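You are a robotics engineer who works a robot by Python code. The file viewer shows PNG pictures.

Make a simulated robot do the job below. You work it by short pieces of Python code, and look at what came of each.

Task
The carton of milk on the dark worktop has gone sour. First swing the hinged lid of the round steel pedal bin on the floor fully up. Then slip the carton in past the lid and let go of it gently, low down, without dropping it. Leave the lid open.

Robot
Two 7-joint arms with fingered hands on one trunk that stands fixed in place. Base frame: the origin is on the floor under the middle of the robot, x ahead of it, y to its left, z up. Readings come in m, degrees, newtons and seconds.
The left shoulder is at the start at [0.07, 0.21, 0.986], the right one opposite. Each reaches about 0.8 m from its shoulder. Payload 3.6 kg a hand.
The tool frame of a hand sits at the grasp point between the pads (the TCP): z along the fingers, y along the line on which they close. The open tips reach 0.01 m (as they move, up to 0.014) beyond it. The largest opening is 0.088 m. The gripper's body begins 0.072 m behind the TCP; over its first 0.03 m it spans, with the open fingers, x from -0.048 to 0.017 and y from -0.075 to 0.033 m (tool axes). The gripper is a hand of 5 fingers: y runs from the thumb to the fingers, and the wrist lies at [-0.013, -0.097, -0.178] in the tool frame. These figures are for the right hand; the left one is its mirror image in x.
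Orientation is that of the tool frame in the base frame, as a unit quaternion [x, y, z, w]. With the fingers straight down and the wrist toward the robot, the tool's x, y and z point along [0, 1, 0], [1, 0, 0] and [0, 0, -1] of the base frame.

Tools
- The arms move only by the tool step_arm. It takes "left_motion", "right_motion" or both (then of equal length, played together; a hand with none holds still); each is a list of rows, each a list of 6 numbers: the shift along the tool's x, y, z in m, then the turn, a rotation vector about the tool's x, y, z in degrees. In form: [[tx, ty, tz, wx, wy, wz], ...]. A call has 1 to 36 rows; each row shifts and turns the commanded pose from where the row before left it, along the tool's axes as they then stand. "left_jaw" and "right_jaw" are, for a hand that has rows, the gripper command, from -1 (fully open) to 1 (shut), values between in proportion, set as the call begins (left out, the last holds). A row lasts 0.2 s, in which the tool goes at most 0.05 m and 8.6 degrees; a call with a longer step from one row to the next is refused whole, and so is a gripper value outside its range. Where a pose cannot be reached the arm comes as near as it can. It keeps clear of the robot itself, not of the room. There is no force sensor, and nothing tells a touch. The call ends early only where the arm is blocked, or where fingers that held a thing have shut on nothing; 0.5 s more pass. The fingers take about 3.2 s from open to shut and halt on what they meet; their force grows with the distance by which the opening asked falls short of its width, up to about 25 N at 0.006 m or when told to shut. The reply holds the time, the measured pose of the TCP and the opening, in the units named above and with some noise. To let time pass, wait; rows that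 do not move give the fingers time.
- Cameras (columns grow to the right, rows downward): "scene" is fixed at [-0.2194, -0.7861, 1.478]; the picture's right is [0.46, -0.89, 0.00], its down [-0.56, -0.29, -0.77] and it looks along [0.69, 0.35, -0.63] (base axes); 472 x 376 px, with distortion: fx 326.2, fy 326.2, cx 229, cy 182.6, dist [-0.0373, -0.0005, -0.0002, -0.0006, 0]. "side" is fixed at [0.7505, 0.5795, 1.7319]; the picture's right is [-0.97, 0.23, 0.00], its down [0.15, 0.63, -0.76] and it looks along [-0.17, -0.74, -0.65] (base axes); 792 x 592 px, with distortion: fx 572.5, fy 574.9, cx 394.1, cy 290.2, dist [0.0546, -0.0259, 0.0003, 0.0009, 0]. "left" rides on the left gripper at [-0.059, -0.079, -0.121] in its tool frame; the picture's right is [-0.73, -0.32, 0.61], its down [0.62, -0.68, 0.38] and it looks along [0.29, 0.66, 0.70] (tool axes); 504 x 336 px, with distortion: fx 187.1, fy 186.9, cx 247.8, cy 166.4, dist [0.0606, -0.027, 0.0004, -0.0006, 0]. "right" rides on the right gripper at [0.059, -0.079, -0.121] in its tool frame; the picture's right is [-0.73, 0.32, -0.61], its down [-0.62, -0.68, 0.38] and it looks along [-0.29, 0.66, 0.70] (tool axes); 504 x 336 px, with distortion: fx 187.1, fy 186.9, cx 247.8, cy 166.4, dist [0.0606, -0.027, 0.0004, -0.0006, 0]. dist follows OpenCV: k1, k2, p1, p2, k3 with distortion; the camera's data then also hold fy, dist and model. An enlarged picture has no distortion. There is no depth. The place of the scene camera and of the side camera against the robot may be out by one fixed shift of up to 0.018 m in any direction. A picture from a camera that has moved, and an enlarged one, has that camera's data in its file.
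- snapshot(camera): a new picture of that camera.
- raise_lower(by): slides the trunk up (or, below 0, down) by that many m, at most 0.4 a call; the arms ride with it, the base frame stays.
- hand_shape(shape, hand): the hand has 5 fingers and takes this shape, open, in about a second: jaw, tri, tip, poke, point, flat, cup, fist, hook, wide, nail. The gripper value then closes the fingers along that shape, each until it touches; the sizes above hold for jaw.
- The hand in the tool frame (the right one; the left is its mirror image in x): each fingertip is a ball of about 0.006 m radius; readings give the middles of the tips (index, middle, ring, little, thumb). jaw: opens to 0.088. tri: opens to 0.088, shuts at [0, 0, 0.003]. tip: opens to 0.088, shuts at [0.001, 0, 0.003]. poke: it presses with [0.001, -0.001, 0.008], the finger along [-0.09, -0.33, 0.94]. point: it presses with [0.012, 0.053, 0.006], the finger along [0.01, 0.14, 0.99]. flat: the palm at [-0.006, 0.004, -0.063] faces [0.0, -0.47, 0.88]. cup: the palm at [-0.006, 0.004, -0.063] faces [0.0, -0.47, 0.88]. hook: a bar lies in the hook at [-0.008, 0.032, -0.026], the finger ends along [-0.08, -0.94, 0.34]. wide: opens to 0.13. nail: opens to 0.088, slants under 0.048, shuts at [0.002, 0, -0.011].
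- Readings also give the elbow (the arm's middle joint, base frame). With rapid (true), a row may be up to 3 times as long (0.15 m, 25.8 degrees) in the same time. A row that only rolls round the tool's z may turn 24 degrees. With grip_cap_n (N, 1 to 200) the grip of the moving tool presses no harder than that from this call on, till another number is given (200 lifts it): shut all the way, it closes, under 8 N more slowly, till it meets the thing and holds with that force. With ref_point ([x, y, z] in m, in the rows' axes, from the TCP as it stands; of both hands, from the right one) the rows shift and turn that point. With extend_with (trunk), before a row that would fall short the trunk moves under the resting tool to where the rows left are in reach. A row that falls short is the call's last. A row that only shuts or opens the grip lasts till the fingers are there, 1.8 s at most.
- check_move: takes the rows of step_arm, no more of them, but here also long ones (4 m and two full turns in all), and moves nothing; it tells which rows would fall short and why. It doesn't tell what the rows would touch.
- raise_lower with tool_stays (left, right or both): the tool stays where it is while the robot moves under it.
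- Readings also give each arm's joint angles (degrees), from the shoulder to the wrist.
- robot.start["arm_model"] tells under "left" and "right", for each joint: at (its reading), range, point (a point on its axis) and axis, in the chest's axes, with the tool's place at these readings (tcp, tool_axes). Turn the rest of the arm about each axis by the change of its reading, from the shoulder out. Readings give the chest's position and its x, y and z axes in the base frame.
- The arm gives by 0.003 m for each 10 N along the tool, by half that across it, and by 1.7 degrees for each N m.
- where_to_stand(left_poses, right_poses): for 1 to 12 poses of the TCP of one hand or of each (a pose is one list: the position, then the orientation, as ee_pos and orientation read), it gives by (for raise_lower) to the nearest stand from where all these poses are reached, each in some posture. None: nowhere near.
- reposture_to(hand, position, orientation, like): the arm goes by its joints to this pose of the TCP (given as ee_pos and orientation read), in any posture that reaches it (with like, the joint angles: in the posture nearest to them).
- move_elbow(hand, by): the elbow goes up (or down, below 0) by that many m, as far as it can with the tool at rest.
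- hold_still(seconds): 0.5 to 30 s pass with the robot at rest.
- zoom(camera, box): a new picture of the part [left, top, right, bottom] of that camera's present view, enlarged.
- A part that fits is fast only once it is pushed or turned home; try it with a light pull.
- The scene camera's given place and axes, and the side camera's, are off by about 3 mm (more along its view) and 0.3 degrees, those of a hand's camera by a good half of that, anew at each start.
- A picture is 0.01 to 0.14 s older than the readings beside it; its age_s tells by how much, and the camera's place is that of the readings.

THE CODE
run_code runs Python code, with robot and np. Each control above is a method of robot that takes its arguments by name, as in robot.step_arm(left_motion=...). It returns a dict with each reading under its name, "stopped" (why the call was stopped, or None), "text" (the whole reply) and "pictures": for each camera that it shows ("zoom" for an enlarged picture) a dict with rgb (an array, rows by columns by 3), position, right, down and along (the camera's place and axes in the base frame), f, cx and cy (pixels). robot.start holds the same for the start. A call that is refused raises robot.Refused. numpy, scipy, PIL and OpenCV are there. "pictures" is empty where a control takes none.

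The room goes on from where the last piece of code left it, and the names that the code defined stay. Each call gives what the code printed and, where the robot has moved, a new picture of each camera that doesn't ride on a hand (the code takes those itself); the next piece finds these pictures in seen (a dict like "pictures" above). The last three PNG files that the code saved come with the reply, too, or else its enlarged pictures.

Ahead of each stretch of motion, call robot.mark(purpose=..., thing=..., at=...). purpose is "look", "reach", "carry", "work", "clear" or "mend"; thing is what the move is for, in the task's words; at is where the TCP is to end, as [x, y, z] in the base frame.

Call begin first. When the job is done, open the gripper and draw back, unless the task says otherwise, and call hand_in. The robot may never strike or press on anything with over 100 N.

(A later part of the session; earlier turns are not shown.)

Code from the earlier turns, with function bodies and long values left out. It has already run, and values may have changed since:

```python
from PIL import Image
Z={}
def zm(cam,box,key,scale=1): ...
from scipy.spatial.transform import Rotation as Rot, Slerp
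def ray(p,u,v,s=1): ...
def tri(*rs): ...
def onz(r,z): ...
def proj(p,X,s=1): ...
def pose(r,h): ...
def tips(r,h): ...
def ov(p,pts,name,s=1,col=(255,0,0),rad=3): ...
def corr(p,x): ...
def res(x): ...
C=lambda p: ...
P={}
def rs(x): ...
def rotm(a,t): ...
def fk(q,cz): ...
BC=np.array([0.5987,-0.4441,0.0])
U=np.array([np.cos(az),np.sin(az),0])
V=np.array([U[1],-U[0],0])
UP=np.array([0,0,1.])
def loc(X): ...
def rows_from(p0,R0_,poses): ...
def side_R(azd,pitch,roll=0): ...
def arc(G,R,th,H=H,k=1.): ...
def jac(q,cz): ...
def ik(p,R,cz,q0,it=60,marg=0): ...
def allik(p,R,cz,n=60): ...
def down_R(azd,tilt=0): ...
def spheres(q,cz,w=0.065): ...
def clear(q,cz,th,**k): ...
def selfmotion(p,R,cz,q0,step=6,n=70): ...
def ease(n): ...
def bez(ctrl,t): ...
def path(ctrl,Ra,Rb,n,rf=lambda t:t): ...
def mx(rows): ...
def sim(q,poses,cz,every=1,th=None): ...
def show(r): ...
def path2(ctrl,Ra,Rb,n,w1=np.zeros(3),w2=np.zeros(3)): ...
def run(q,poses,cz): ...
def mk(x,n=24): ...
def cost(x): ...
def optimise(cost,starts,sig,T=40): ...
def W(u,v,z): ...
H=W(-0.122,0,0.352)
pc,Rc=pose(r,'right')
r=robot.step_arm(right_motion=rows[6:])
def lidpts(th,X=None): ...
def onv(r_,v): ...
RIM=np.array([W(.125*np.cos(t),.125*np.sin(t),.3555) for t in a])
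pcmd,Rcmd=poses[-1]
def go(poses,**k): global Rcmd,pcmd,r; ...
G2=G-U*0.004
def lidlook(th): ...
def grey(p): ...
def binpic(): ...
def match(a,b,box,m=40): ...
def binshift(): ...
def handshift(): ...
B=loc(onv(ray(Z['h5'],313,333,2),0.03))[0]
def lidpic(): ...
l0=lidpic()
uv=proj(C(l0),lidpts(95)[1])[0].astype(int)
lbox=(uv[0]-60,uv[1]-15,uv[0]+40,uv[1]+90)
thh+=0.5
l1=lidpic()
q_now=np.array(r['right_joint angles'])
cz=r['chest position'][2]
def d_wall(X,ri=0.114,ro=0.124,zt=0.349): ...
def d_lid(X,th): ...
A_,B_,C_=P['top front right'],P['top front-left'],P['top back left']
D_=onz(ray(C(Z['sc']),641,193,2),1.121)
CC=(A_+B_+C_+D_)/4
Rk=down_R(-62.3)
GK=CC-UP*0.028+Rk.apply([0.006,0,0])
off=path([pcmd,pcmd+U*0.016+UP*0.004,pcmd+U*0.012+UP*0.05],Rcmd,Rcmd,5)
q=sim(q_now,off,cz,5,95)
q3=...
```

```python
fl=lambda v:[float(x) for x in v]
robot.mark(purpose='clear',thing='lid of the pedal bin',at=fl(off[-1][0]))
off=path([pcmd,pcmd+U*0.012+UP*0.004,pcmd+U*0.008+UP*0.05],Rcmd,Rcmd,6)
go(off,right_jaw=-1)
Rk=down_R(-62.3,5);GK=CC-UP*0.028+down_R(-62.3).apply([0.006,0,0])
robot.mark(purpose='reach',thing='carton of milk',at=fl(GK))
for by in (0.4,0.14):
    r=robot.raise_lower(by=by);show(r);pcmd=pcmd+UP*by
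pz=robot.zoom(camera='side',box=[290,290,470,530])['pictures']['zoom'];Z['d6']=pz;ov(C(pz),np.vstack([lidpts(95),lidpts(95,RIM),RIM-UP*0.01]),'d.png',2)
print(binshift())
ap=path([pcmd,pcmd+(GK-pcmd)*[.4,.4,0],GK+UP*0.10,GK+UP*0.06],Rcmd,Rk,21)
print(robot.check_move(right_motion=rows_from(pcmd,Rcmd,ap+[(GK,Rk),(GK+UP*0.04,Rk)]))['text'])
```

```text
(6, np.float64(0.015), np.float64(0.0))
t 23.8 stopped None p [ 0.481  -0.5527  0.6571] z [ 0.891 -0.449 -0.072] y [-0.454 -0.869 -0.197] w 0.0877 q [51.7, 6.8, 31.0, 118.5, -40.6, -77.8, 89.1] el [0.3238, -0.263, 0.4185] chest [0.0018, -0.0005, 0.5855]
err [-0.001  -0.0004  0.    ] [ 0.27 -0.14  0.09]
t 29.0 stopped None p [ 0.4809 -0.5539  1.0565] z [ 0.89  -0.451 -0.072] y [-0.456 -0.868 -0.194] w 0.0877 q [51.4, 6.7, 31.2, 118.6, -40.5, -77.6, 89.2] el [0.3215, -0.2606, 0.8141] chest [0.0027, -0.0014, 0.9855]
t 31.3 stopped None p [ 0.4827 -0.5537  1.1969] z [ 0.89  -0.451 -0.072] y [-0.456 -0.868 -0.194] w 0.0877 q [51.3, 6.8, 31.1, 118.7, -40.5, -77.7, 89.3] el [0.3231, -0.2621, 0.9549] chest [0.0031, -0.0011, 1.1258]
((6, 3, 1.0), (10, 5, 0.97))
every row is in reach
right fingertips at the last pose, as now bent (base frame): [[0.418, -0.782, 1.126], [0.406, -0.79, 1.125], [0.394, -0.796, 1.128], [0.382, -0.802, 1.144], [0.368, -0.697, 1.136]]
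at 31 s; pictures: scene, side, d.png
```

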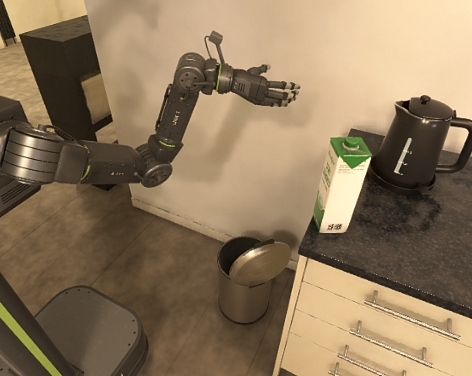

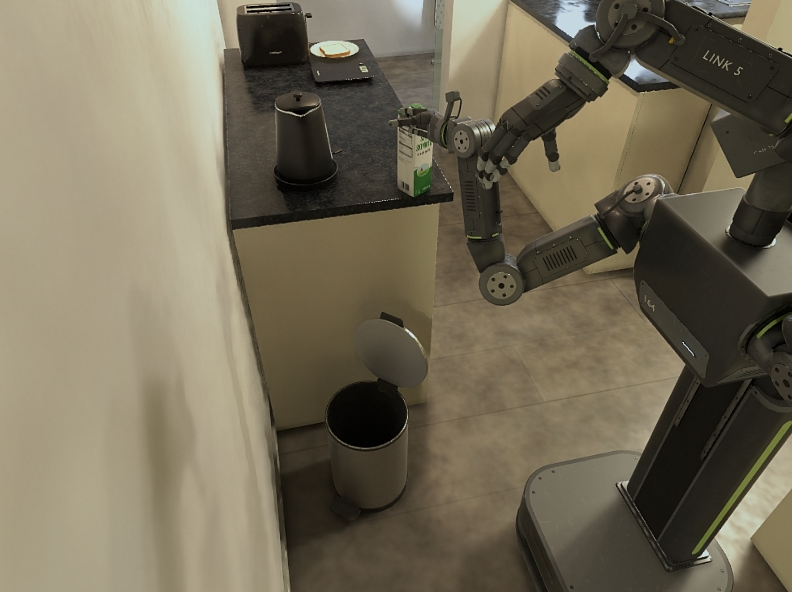

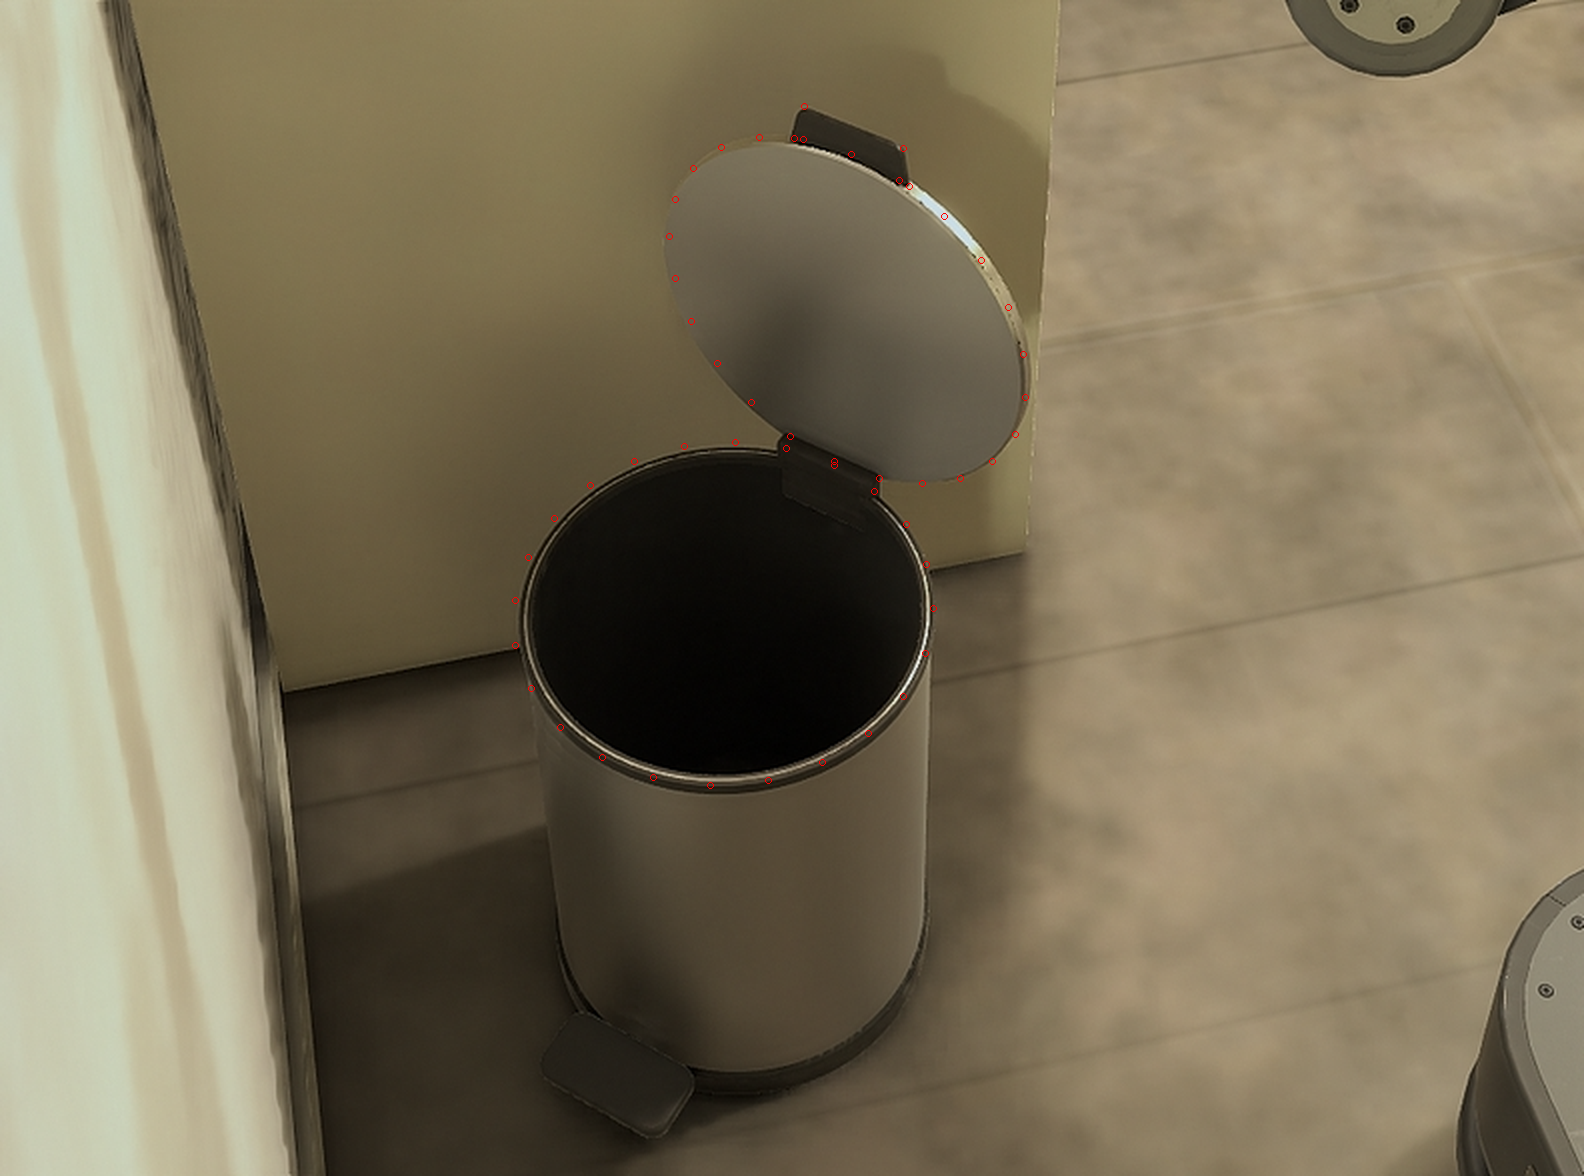

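```python
ft=np.array(r['right_fingertips'])
print(min((X[2] for p,R in ap for X in p+R.apply(ft) if np.hypot(*(X-CC)[:2])<0.045),default=9))
go(ap)
CT=np.array([A_,B_,C_,D_])
ph=robot.zoom(camera='right',box=[160,120,360,300])['pictures']['zoom'];Z['h7']=ph;ov(ph,np.vstack([CT,P['cap'],tips(r,'right')]),'h.png',2)
pz=robot.zoom(camera='scene',box=[305,95,405,185])['pictures']['zoom'];Z['s7']=pz;ov(C(pz),np.vstack([CT,tips(r,'right')]),'s.png',2)
ps=robot.snapshot(camera='right')['pictures']['right'];uv=proj(ps,RIM);print(uv.min(0),uv.max(0))
pb=robot.zoom(camera='right',box=[int(v) for v in np.r_[uv.min(0)-10,uv.max(0)+10]])['pictures']['zoom'];Z['b7']=pb
def gam(p,g=0.45): q=dict(p);q['rgb']=(255*(p['rgb']/255.)**g).astype(np.uint8);return q
ov(gam(pb),RIM-UP*0.009,'b.png',2)
```

```text
1.1617913819404524
(21, np.float64(0.02), np.float64(7.9))
t 36.1 stopped None p [ 0.393  -0.7428  1.1525] z [-0.04   0.081 -0.996] y [ 0.464 -0.881 -0.09 ] w 0.0877 q [120.6, 33.9, 76.2, 41.6, -99.7, -75.4, -19.1] el [0.2699, -0.4077, 1.2528] chest [0.0029, -0.0025, 1.1253]
err [-0.0001 -0.0023 -0.0005] [ 0.2  -0.01  0.09]
[-54.0918 193.8337] [ 45.709 280.341]
Traceback (most recent call last):
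  File "code29", line 9, in <module>
    pb=robot.zoom(camera='right',box=[int(v) for v in np.r_[uv.min(0)-10,uv.max(0)+10]])['pictures']['zoom'];Z['b7']=pb
       ~~~~~~~~~~^^^^^^^^^^^^^^^^^^^^^^^^^^^^^^^^^^^^^^^^^^^^^^^^^^^^^^^^^^^^^^^^^^^^^^^
Refused: -64 is not a number from 0 to 504
at 36 s; pictures: scene, side, h.png, s.png
```

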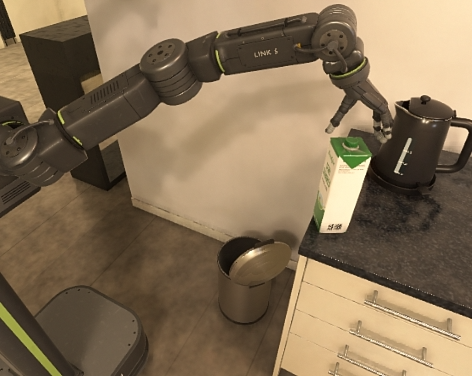

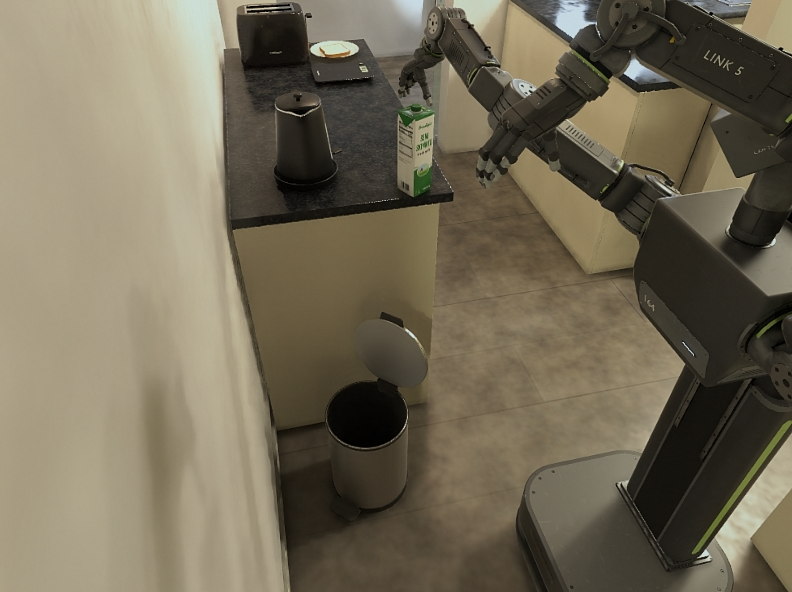

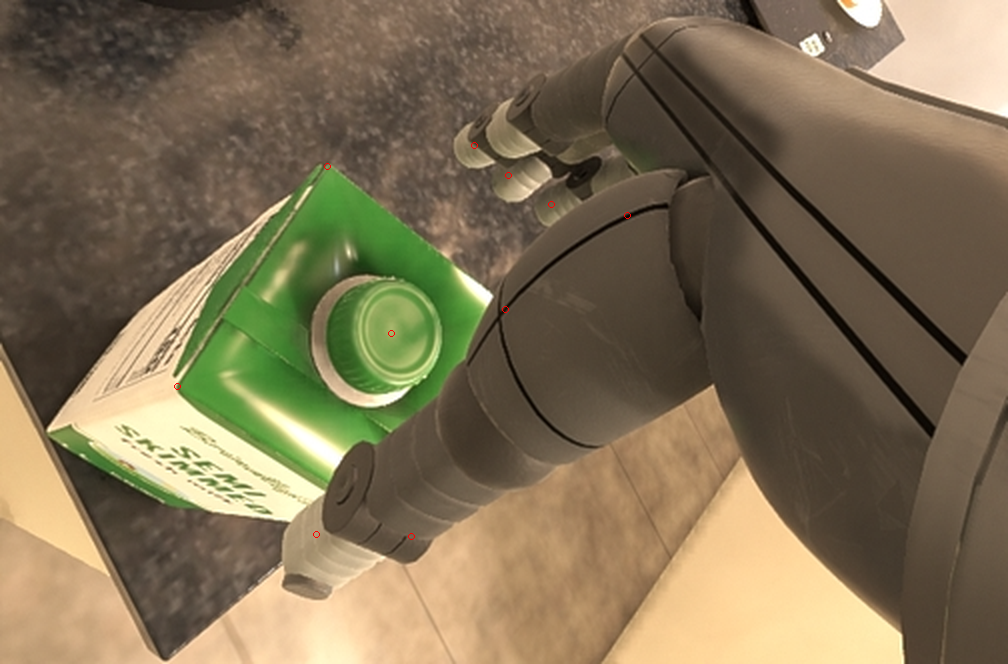

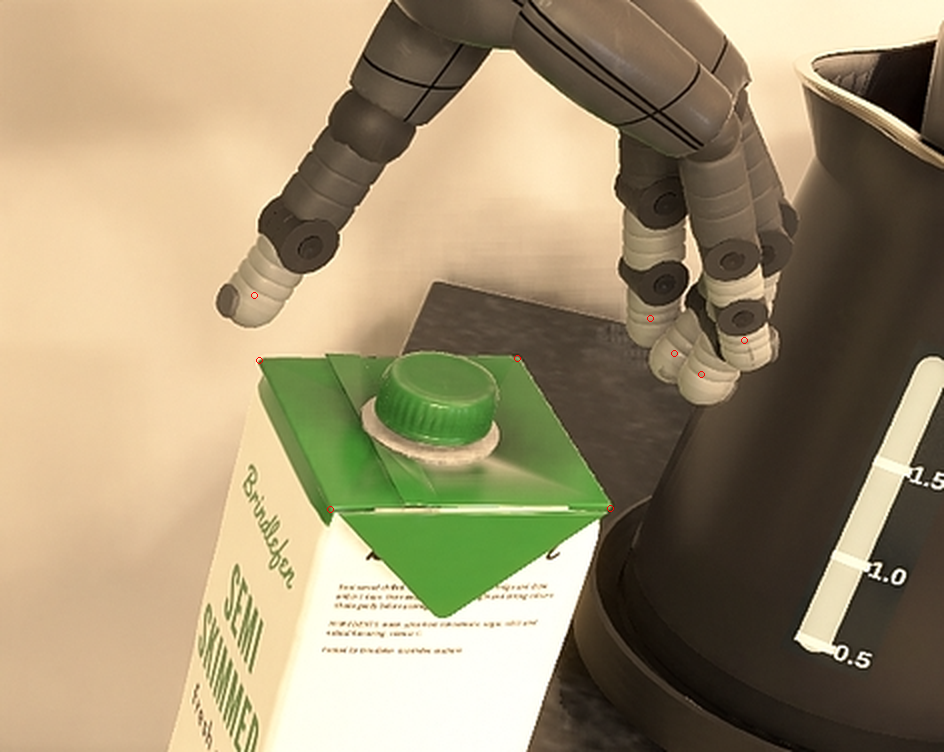

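```python
def gam(p,g=0.45): q=dict(p);q['rgb']=(255*(p['rgb']/255.)**g).astype(np.uint8);return q
GK2=GK+np.array([0,0.002,0])
s0=pcmd.copy();go([(s0+(GK2-s0)*t,Rk) for t in ease(6)])
assert r['stopped'] is None
go([(GK2,Rk)],right_jaw=1);print(r['right_fingertips']);r_grasp=r
ph=robot.zoom(camera='right',box=[160,120,360,300])['pictures']['zoom'];Z['h8']=ph;ov(ph,np.vstack([CT,P['cap'],P['bot front left'],tips(r,'right')]),'h.png',2)
pz=robot.zoom(camera='scene',box=[290,105,410,245])['pictures']['zoom'];Z['s8']=pz;ov(C(pz),np.vstack([CT,P['bot front right'],tips(r,'right')]),'s.png',3)
```

```text
(6, np.float64(0.015), np.float64(0.0))
t 37.8 stopped None p [ 0.3922 -0.7404  1.0945] z [-0.04   0.081 -0.996] y [ 0.464 -0.881 -0.09 ] w 0.0879 q [116.0, 29.6, 85.1, 54.7, -99.4, -67.2, -26.2] el [0.295, -0.3858, 1.2376] chest [0.003, -0.0025, 1.1254]
err [-0.0009 -0.0019  0.0015] [ 0.2  -0.01  0.09]
(1, np.float64(0.0), np.float64(0.0))
t 39.5 stopped None p [ 0.3922 -0.7395  1.0945] z [-0.037  0.075 -0.996] y [ 0.465 -0.881 -0.084] w 0.0726 q [116.1, 29.5, 85.1, 54.9, -99.3, -66.9, -26.4] el [0.2971, -0.386, 1.2382] chest [0.0028, -0.002, 1.1254]
err [-0.0009 -0.001   0.0015] [-0.11 -0.2   0.09]
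[[0.0042, 0.0395, 0.0045], [-0.0099, 0.0379, 0.003], [-0.0227, 0.0377, -0.0003], [-0.0351, 0.0372, -0.0109], [0.0008, -0.038, 0.0036]]
at 40 s; pictures: scene, side, h.png, s.png
```

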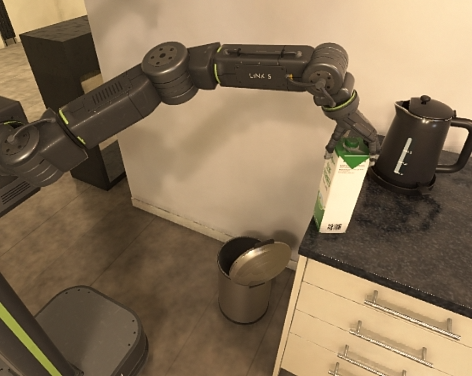

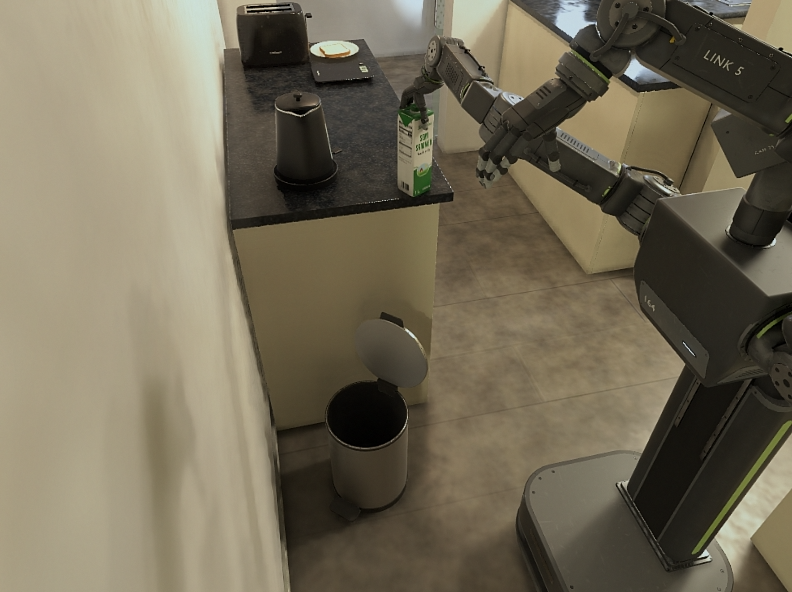

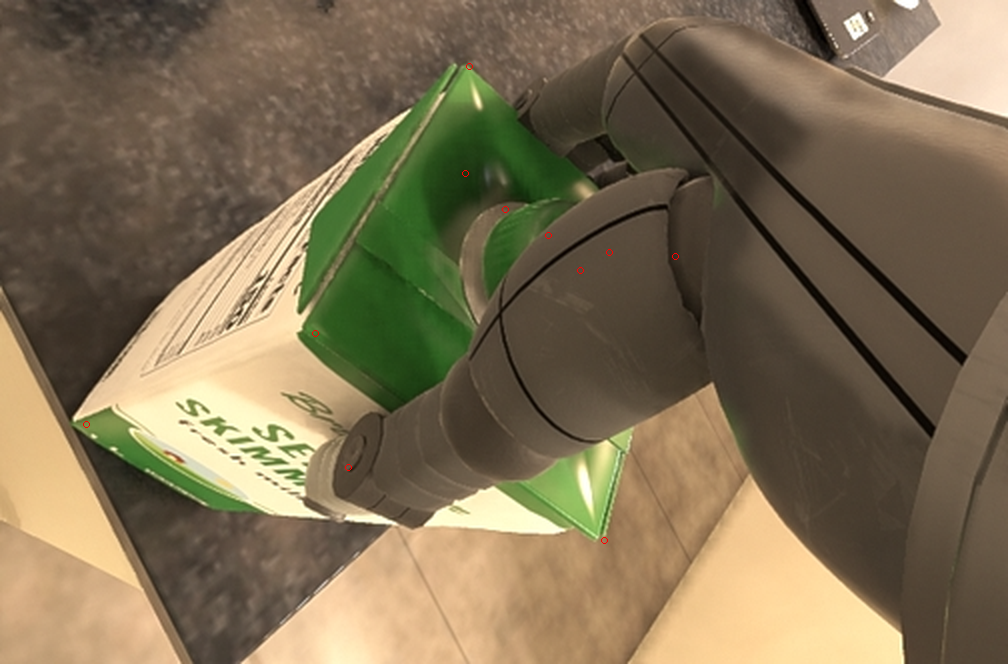

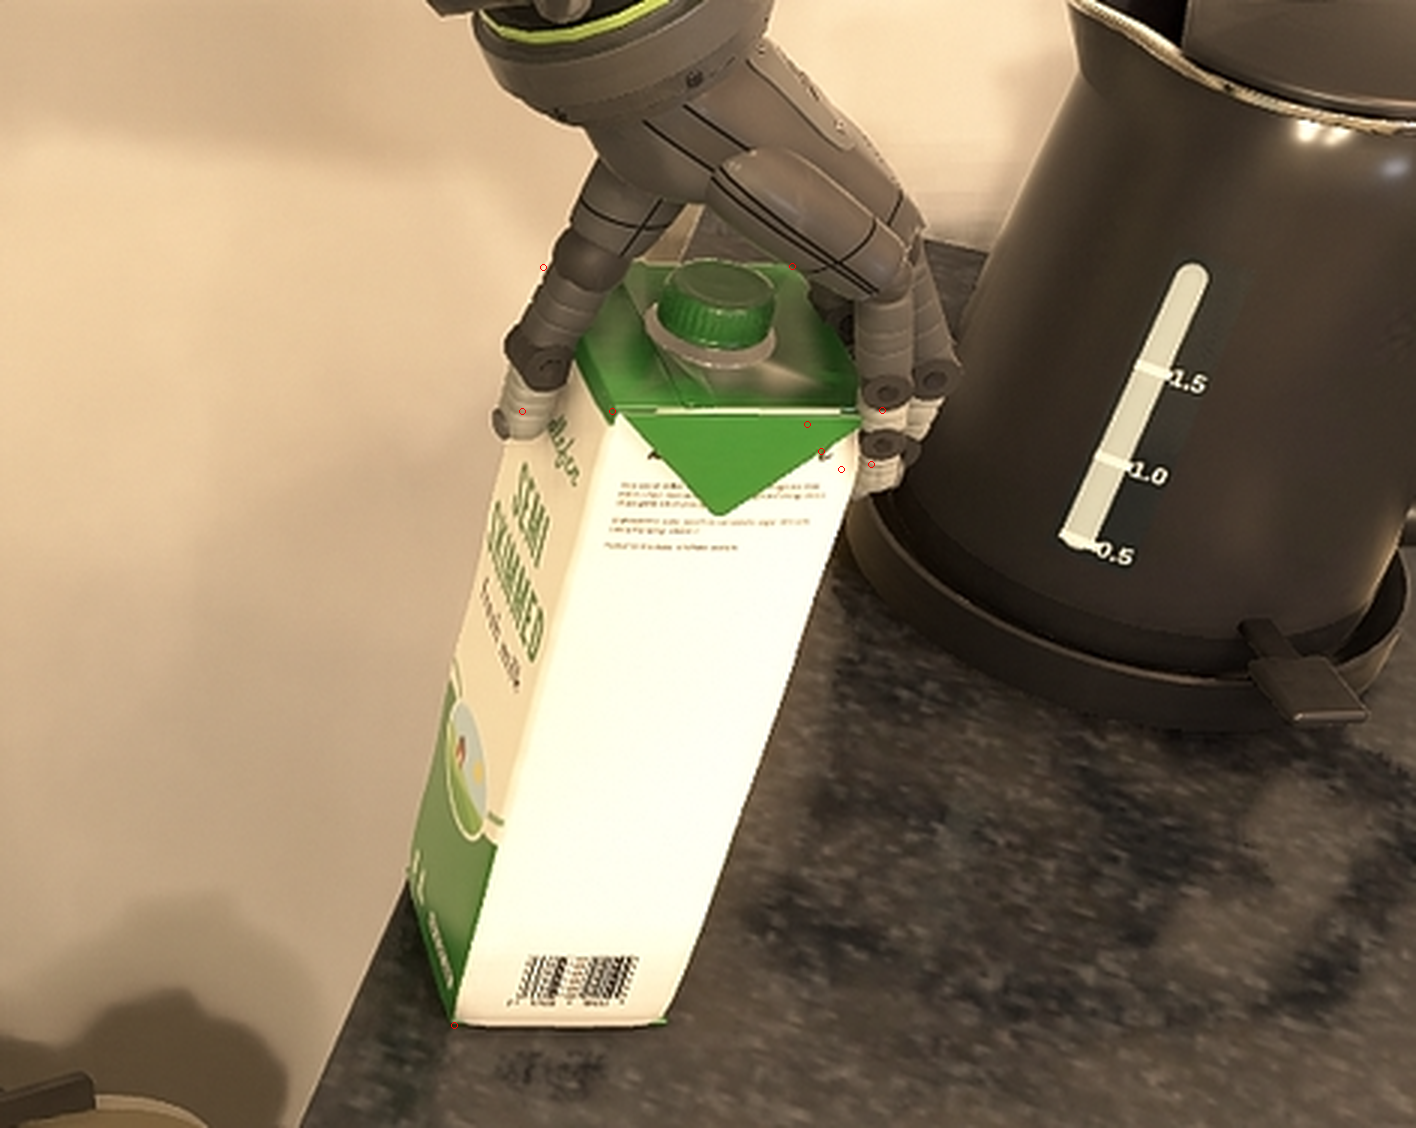

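```python
robot.mark(purpose='carry',thing='carton of milk',at=[0.607,-0.470,0.21])
go([(GK2+UP*0.03*t,Rk) for t in ease(4)]);print(r['right_fingertips'])
ph=robot.zoom(camera='right',box=[160,120,360,300])['pictures']['zoom'];Z['h9']=ph
pz=robot.zoom(camera='scene',box=[290,105,410,245])['pictures']['zoom'];Z['s9']=pz
pd=robot.zoom(camera='side',box=[370,80,470,200])['pictures']['zoom'];Z['d9']=pd
BOX=np.vstack([CT,CT-UP*0.221])
ov(C(pz),BOX+UP*0.027,'s.png',3);ov(C(pd),BOX+UP*0.027,'d.png',1);ov(ph,BOX+UP*0.027,'h.png',2)
```

```text
(4, np.float64(0.011), np.float64(0.0))
t 41.0 stopped None p [ 0.3928 -0.7395  1.1221] z [-0.039  0.083 -0.996] y [ 0.463 -0.882 -0.092] w 0.074 q [118.5, 30.4, 81.7, 50.6, -100.7, -70.6, -23.6] el [0.2897, -0.3921, 1.246] chest [0.0024, -0.0038, 1.1258]
err [-0.0003 -0.001  -0.0009] [ 0.33 -0.09 -0.03]
[[0.0048, 0.0431, 0.0043], [-0.01, 0.0368, 0.0036], [-0.0233, 0.0371, 0.0007], [-0.0351, 0.0372, -0.0109], [-0.0012, -0.0397, 0.0027]]
at 41 s; pictures: scene, side, s.png, d.png, h.png
```

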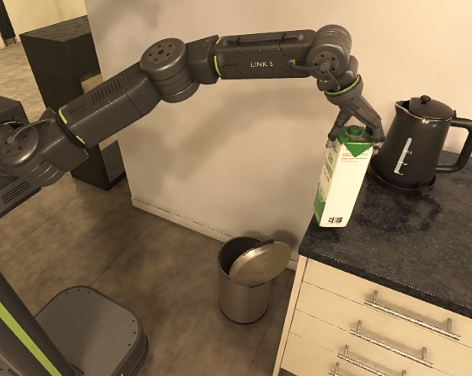

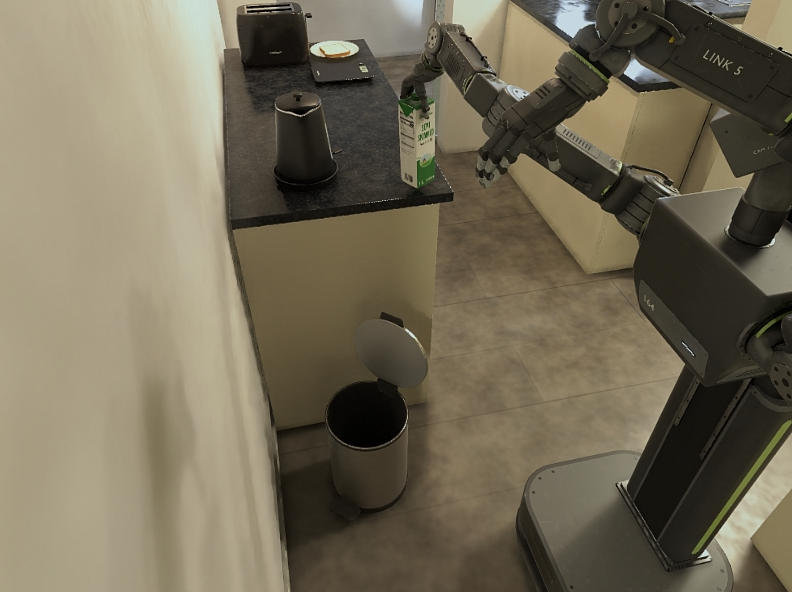

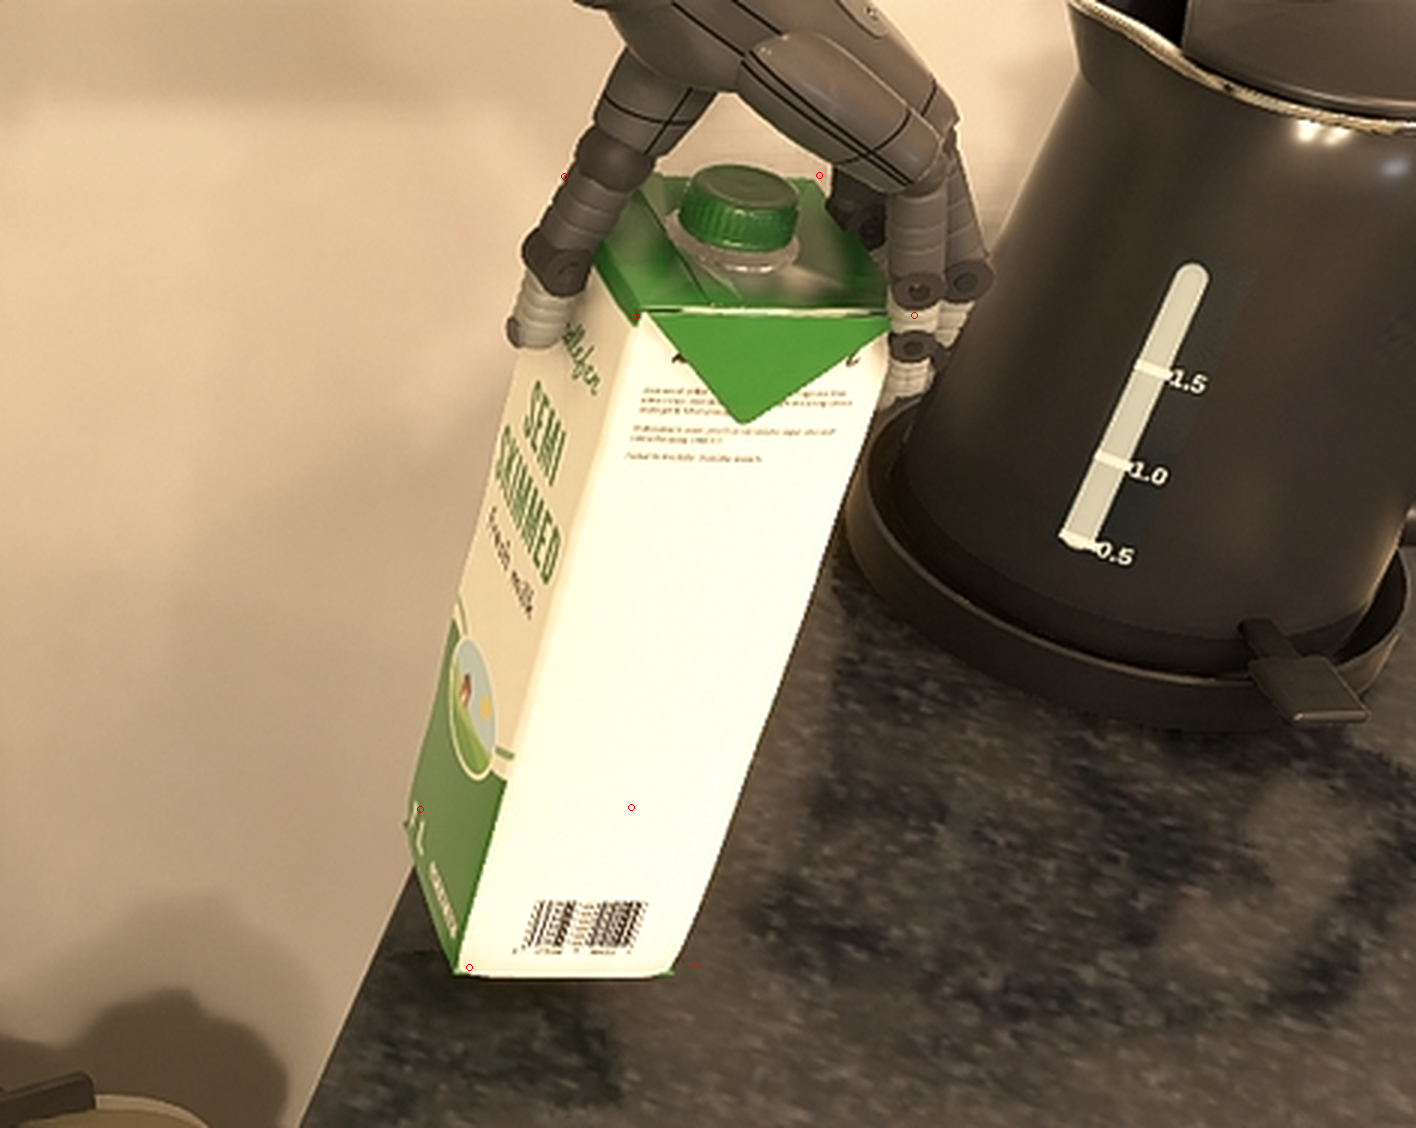

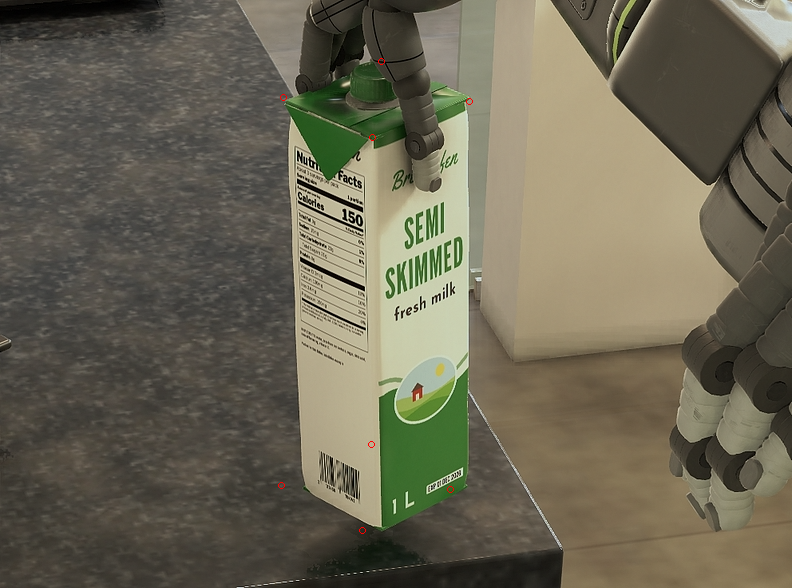

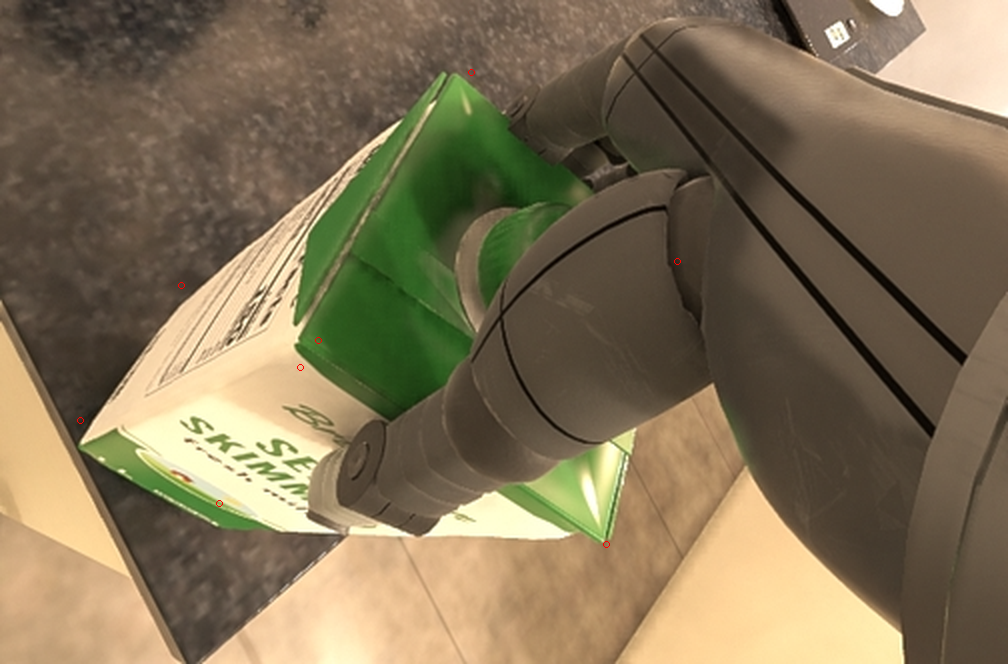

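```python
r=robot.hold_still(seconds=1.0);show(r);print(r['right_fingertips'])
def hpic(): return robot.zoom(camera='right',box=[160,120,360,300])['pictures']['zoom']
def slip(a,b): return [match(grey(a),grey(b),bx,25) for bx in ((135,150,180,195),(205,30,245,70),(85,200,145,250),(280,235,315,275))]
Z['h10']=hpic();print(slip(Z['h8'],Z['h9']),slip(Z['h9'],Z['h10']))
pd=robot.zoom(camera='side',box=[370,80,470,200])['pictures']['zoom'];Z['d10']=pd
Z['s10']=robot.zoom(camera='scene',box=[290,105,410,245])['pictures']['zoom']
ov(C(pd),BOX+UP*0.027,'d.png',1);ov(Z['h10'],BOX+UP*0.027,'h.png',2);ov(C(Z['s10']),BOX+UP*0.027,'s.png',3)
```

```text
t 42.0 stopped None p [ 0.3927 -0.7398  1.1232] z [-0.039  0.083 -0.996] y [ 0.463 -0.882 -0.092] w 0.074 q [118.6, 30.5, 81.6, 50.4, -100.7, -70.7, -23.5] el [0.2839, -0.3902, 1.2482] chest [0.0024, -0.004, 1.1258]
[[0.0048, 0.0431, 0.0043], [-0.01, 0.0368, 0.0036], [-0.0233, 0.0371, 0.0007], [-0.0351, 0.0372, -0.0109], [-0.0012, -0.0397, 0.0027]]
[(-2, 5, 1.0), (-5, 4, 0.93), (2, 8, 0.98), (2, 3, 0.94)] [(0, 0, 1.0), (0, 0, 0.99), (0, 0, 1.0), (0, 0, 1.0)]
at 42 s; pictures: scene, side, d.png, h.png, s.png
```

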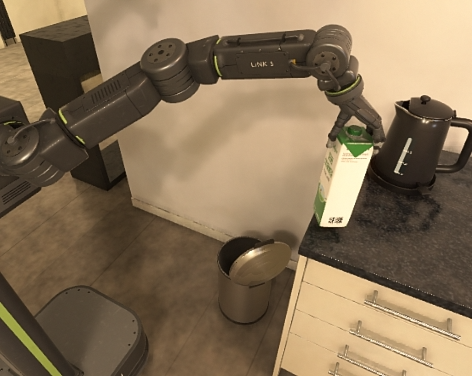

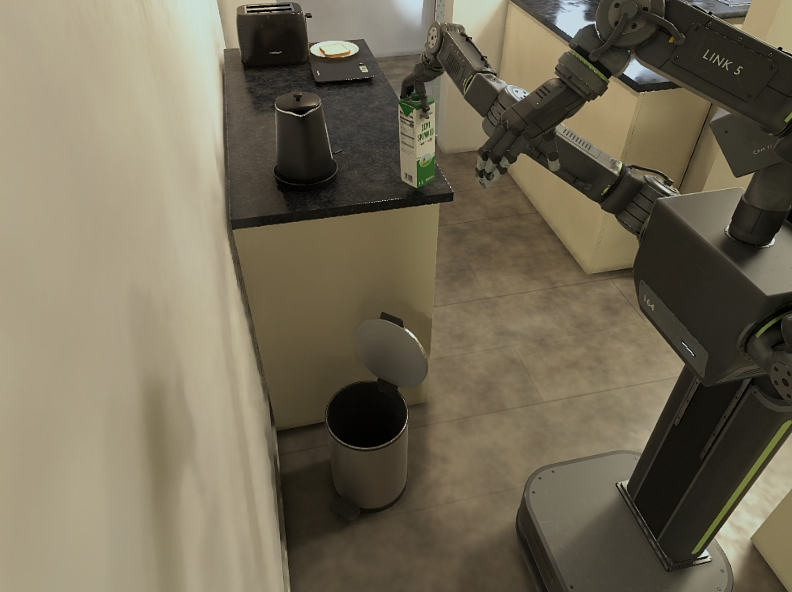

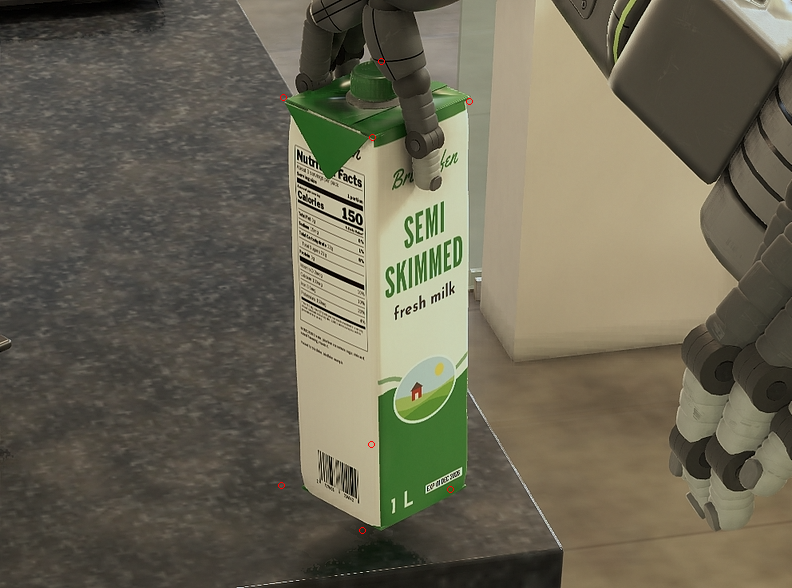

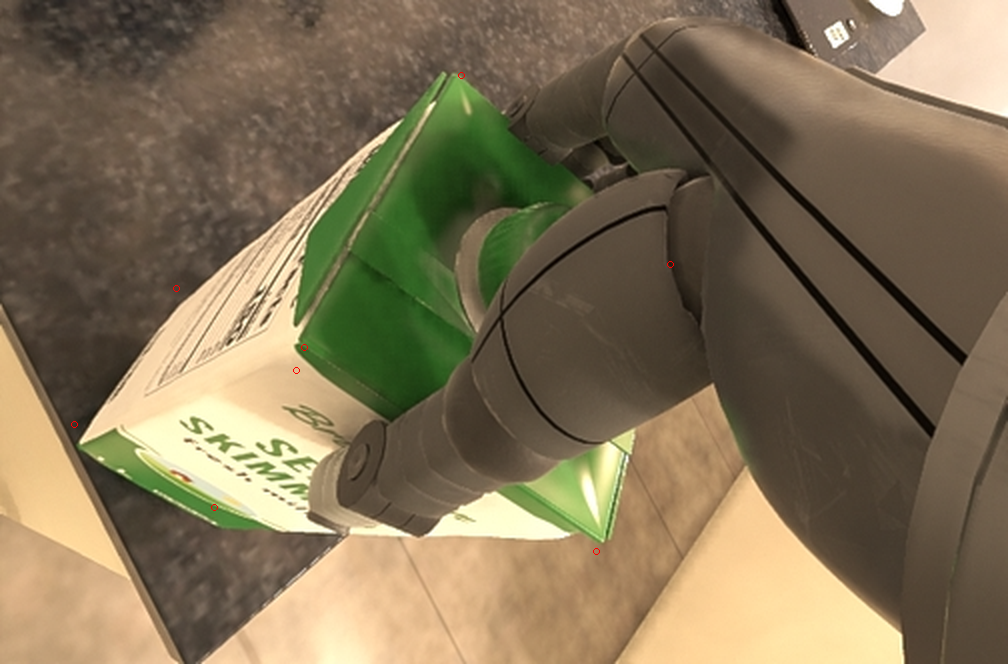

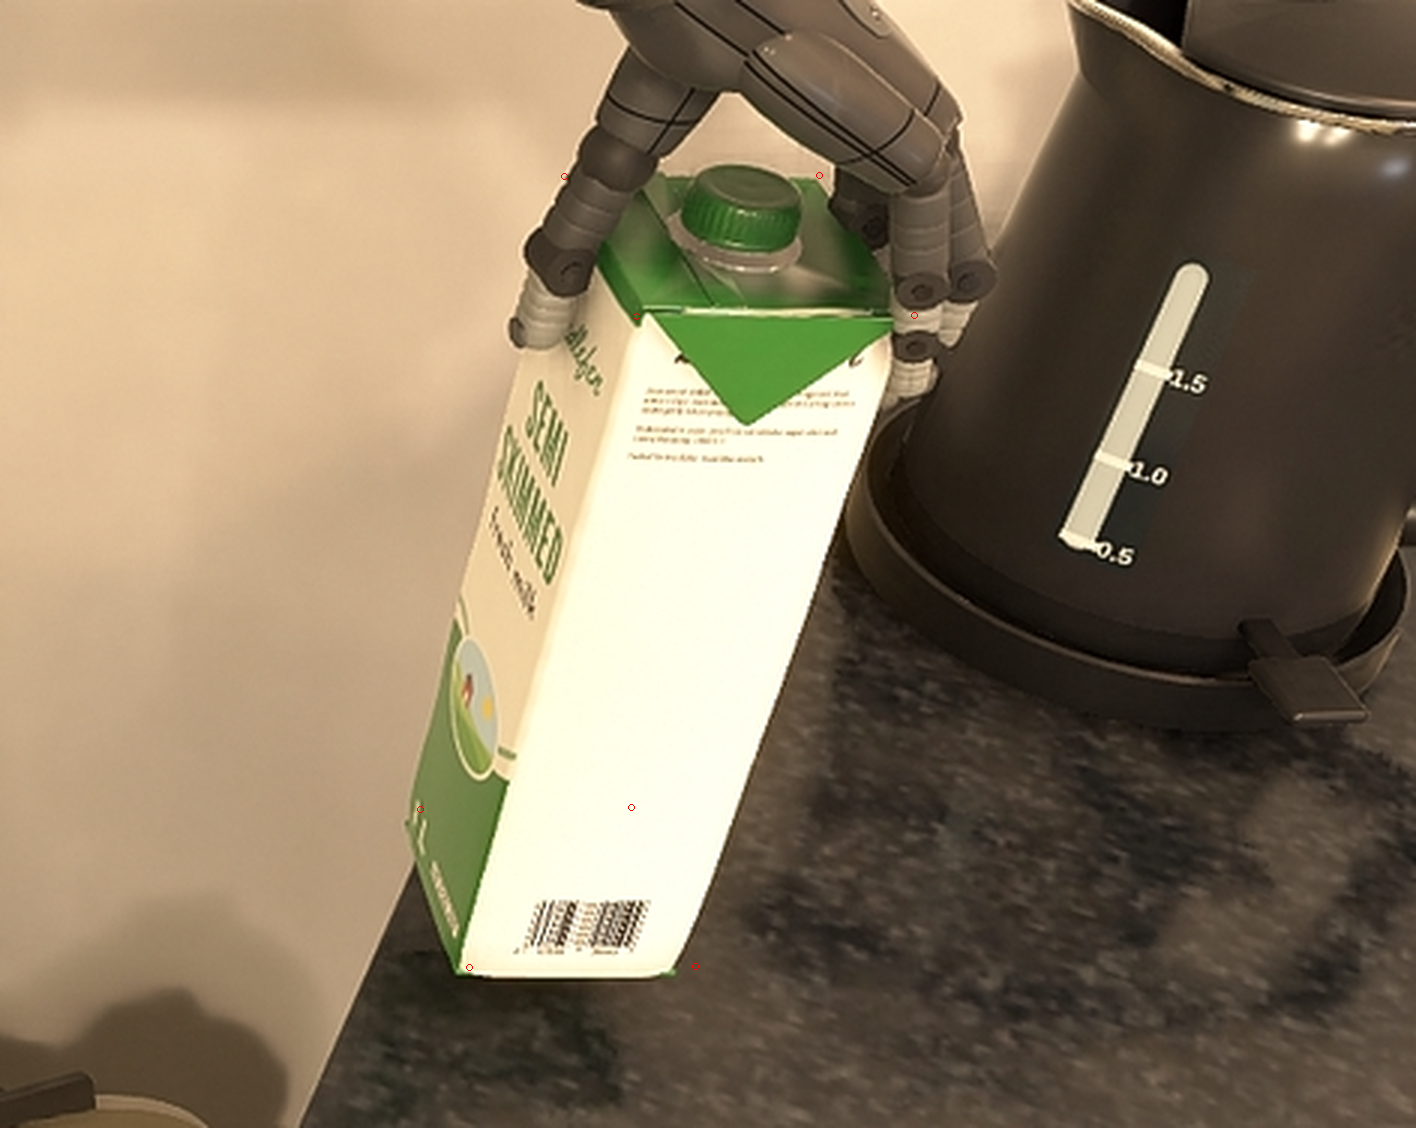

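```python
bfr,e=tri(ray(C(Z['s10']),456,973,3),ray(C(Z['d10']),465,484));bfl,e2=tri(ray(C(Z['s10']),406,823,3),ray(C(Z['d10']),381,528))
tfr,e3=tri(ray(C(Z['s10']),640,310,3),ray(C(Z['d10']),469,101))
print(bfr-(A_-UP*0.194),bfl-(B_-UP*0.194),tfr-(A_+UP*0.027),e,e2,e3,'start',P['bot front right']-(A_-UP*.221),P['bot front left']-(B_-UP*.221))
pd=robot.zoom(camera='side',box=[318,372,418,460])['pictures']['zoom'];Z['dr']=pd
ps=robot.zoom(camera='scene',box=[210,228,296,296])['pictures']['zoom'];Z['sr']=ps
BC0=BC.copy();BN=BC0+np.array([-0.003,0.002,0])
circ=lambda rad,z,c=None:np.array([(BN if c is None else c)+[rad*np.cos(t),rad*np.sin(t),z] for t in np.linspace(0,2*np.pi,37)])
ov(gam(C(pd)),np.vstack([circ(0.114,0.346),circ(0.11,0.02)]),'d.png',2);ov(gam(C(ps),.6),circ(0.114,0.346),'s.png',2)
```

```text
[-0.0074  0.0024  0.0037] [-0.0098  0.0022  0.0016] [0.0009 0.     0.0008] [0.0003, 0.0003] [0.0, 0.0] [0.0007, 0.0007] start [0.0014 0.0002 0.0007] [-0.0037 -0.0036 -0.0036]
at 42 s; pictures: d.png, s.png
```

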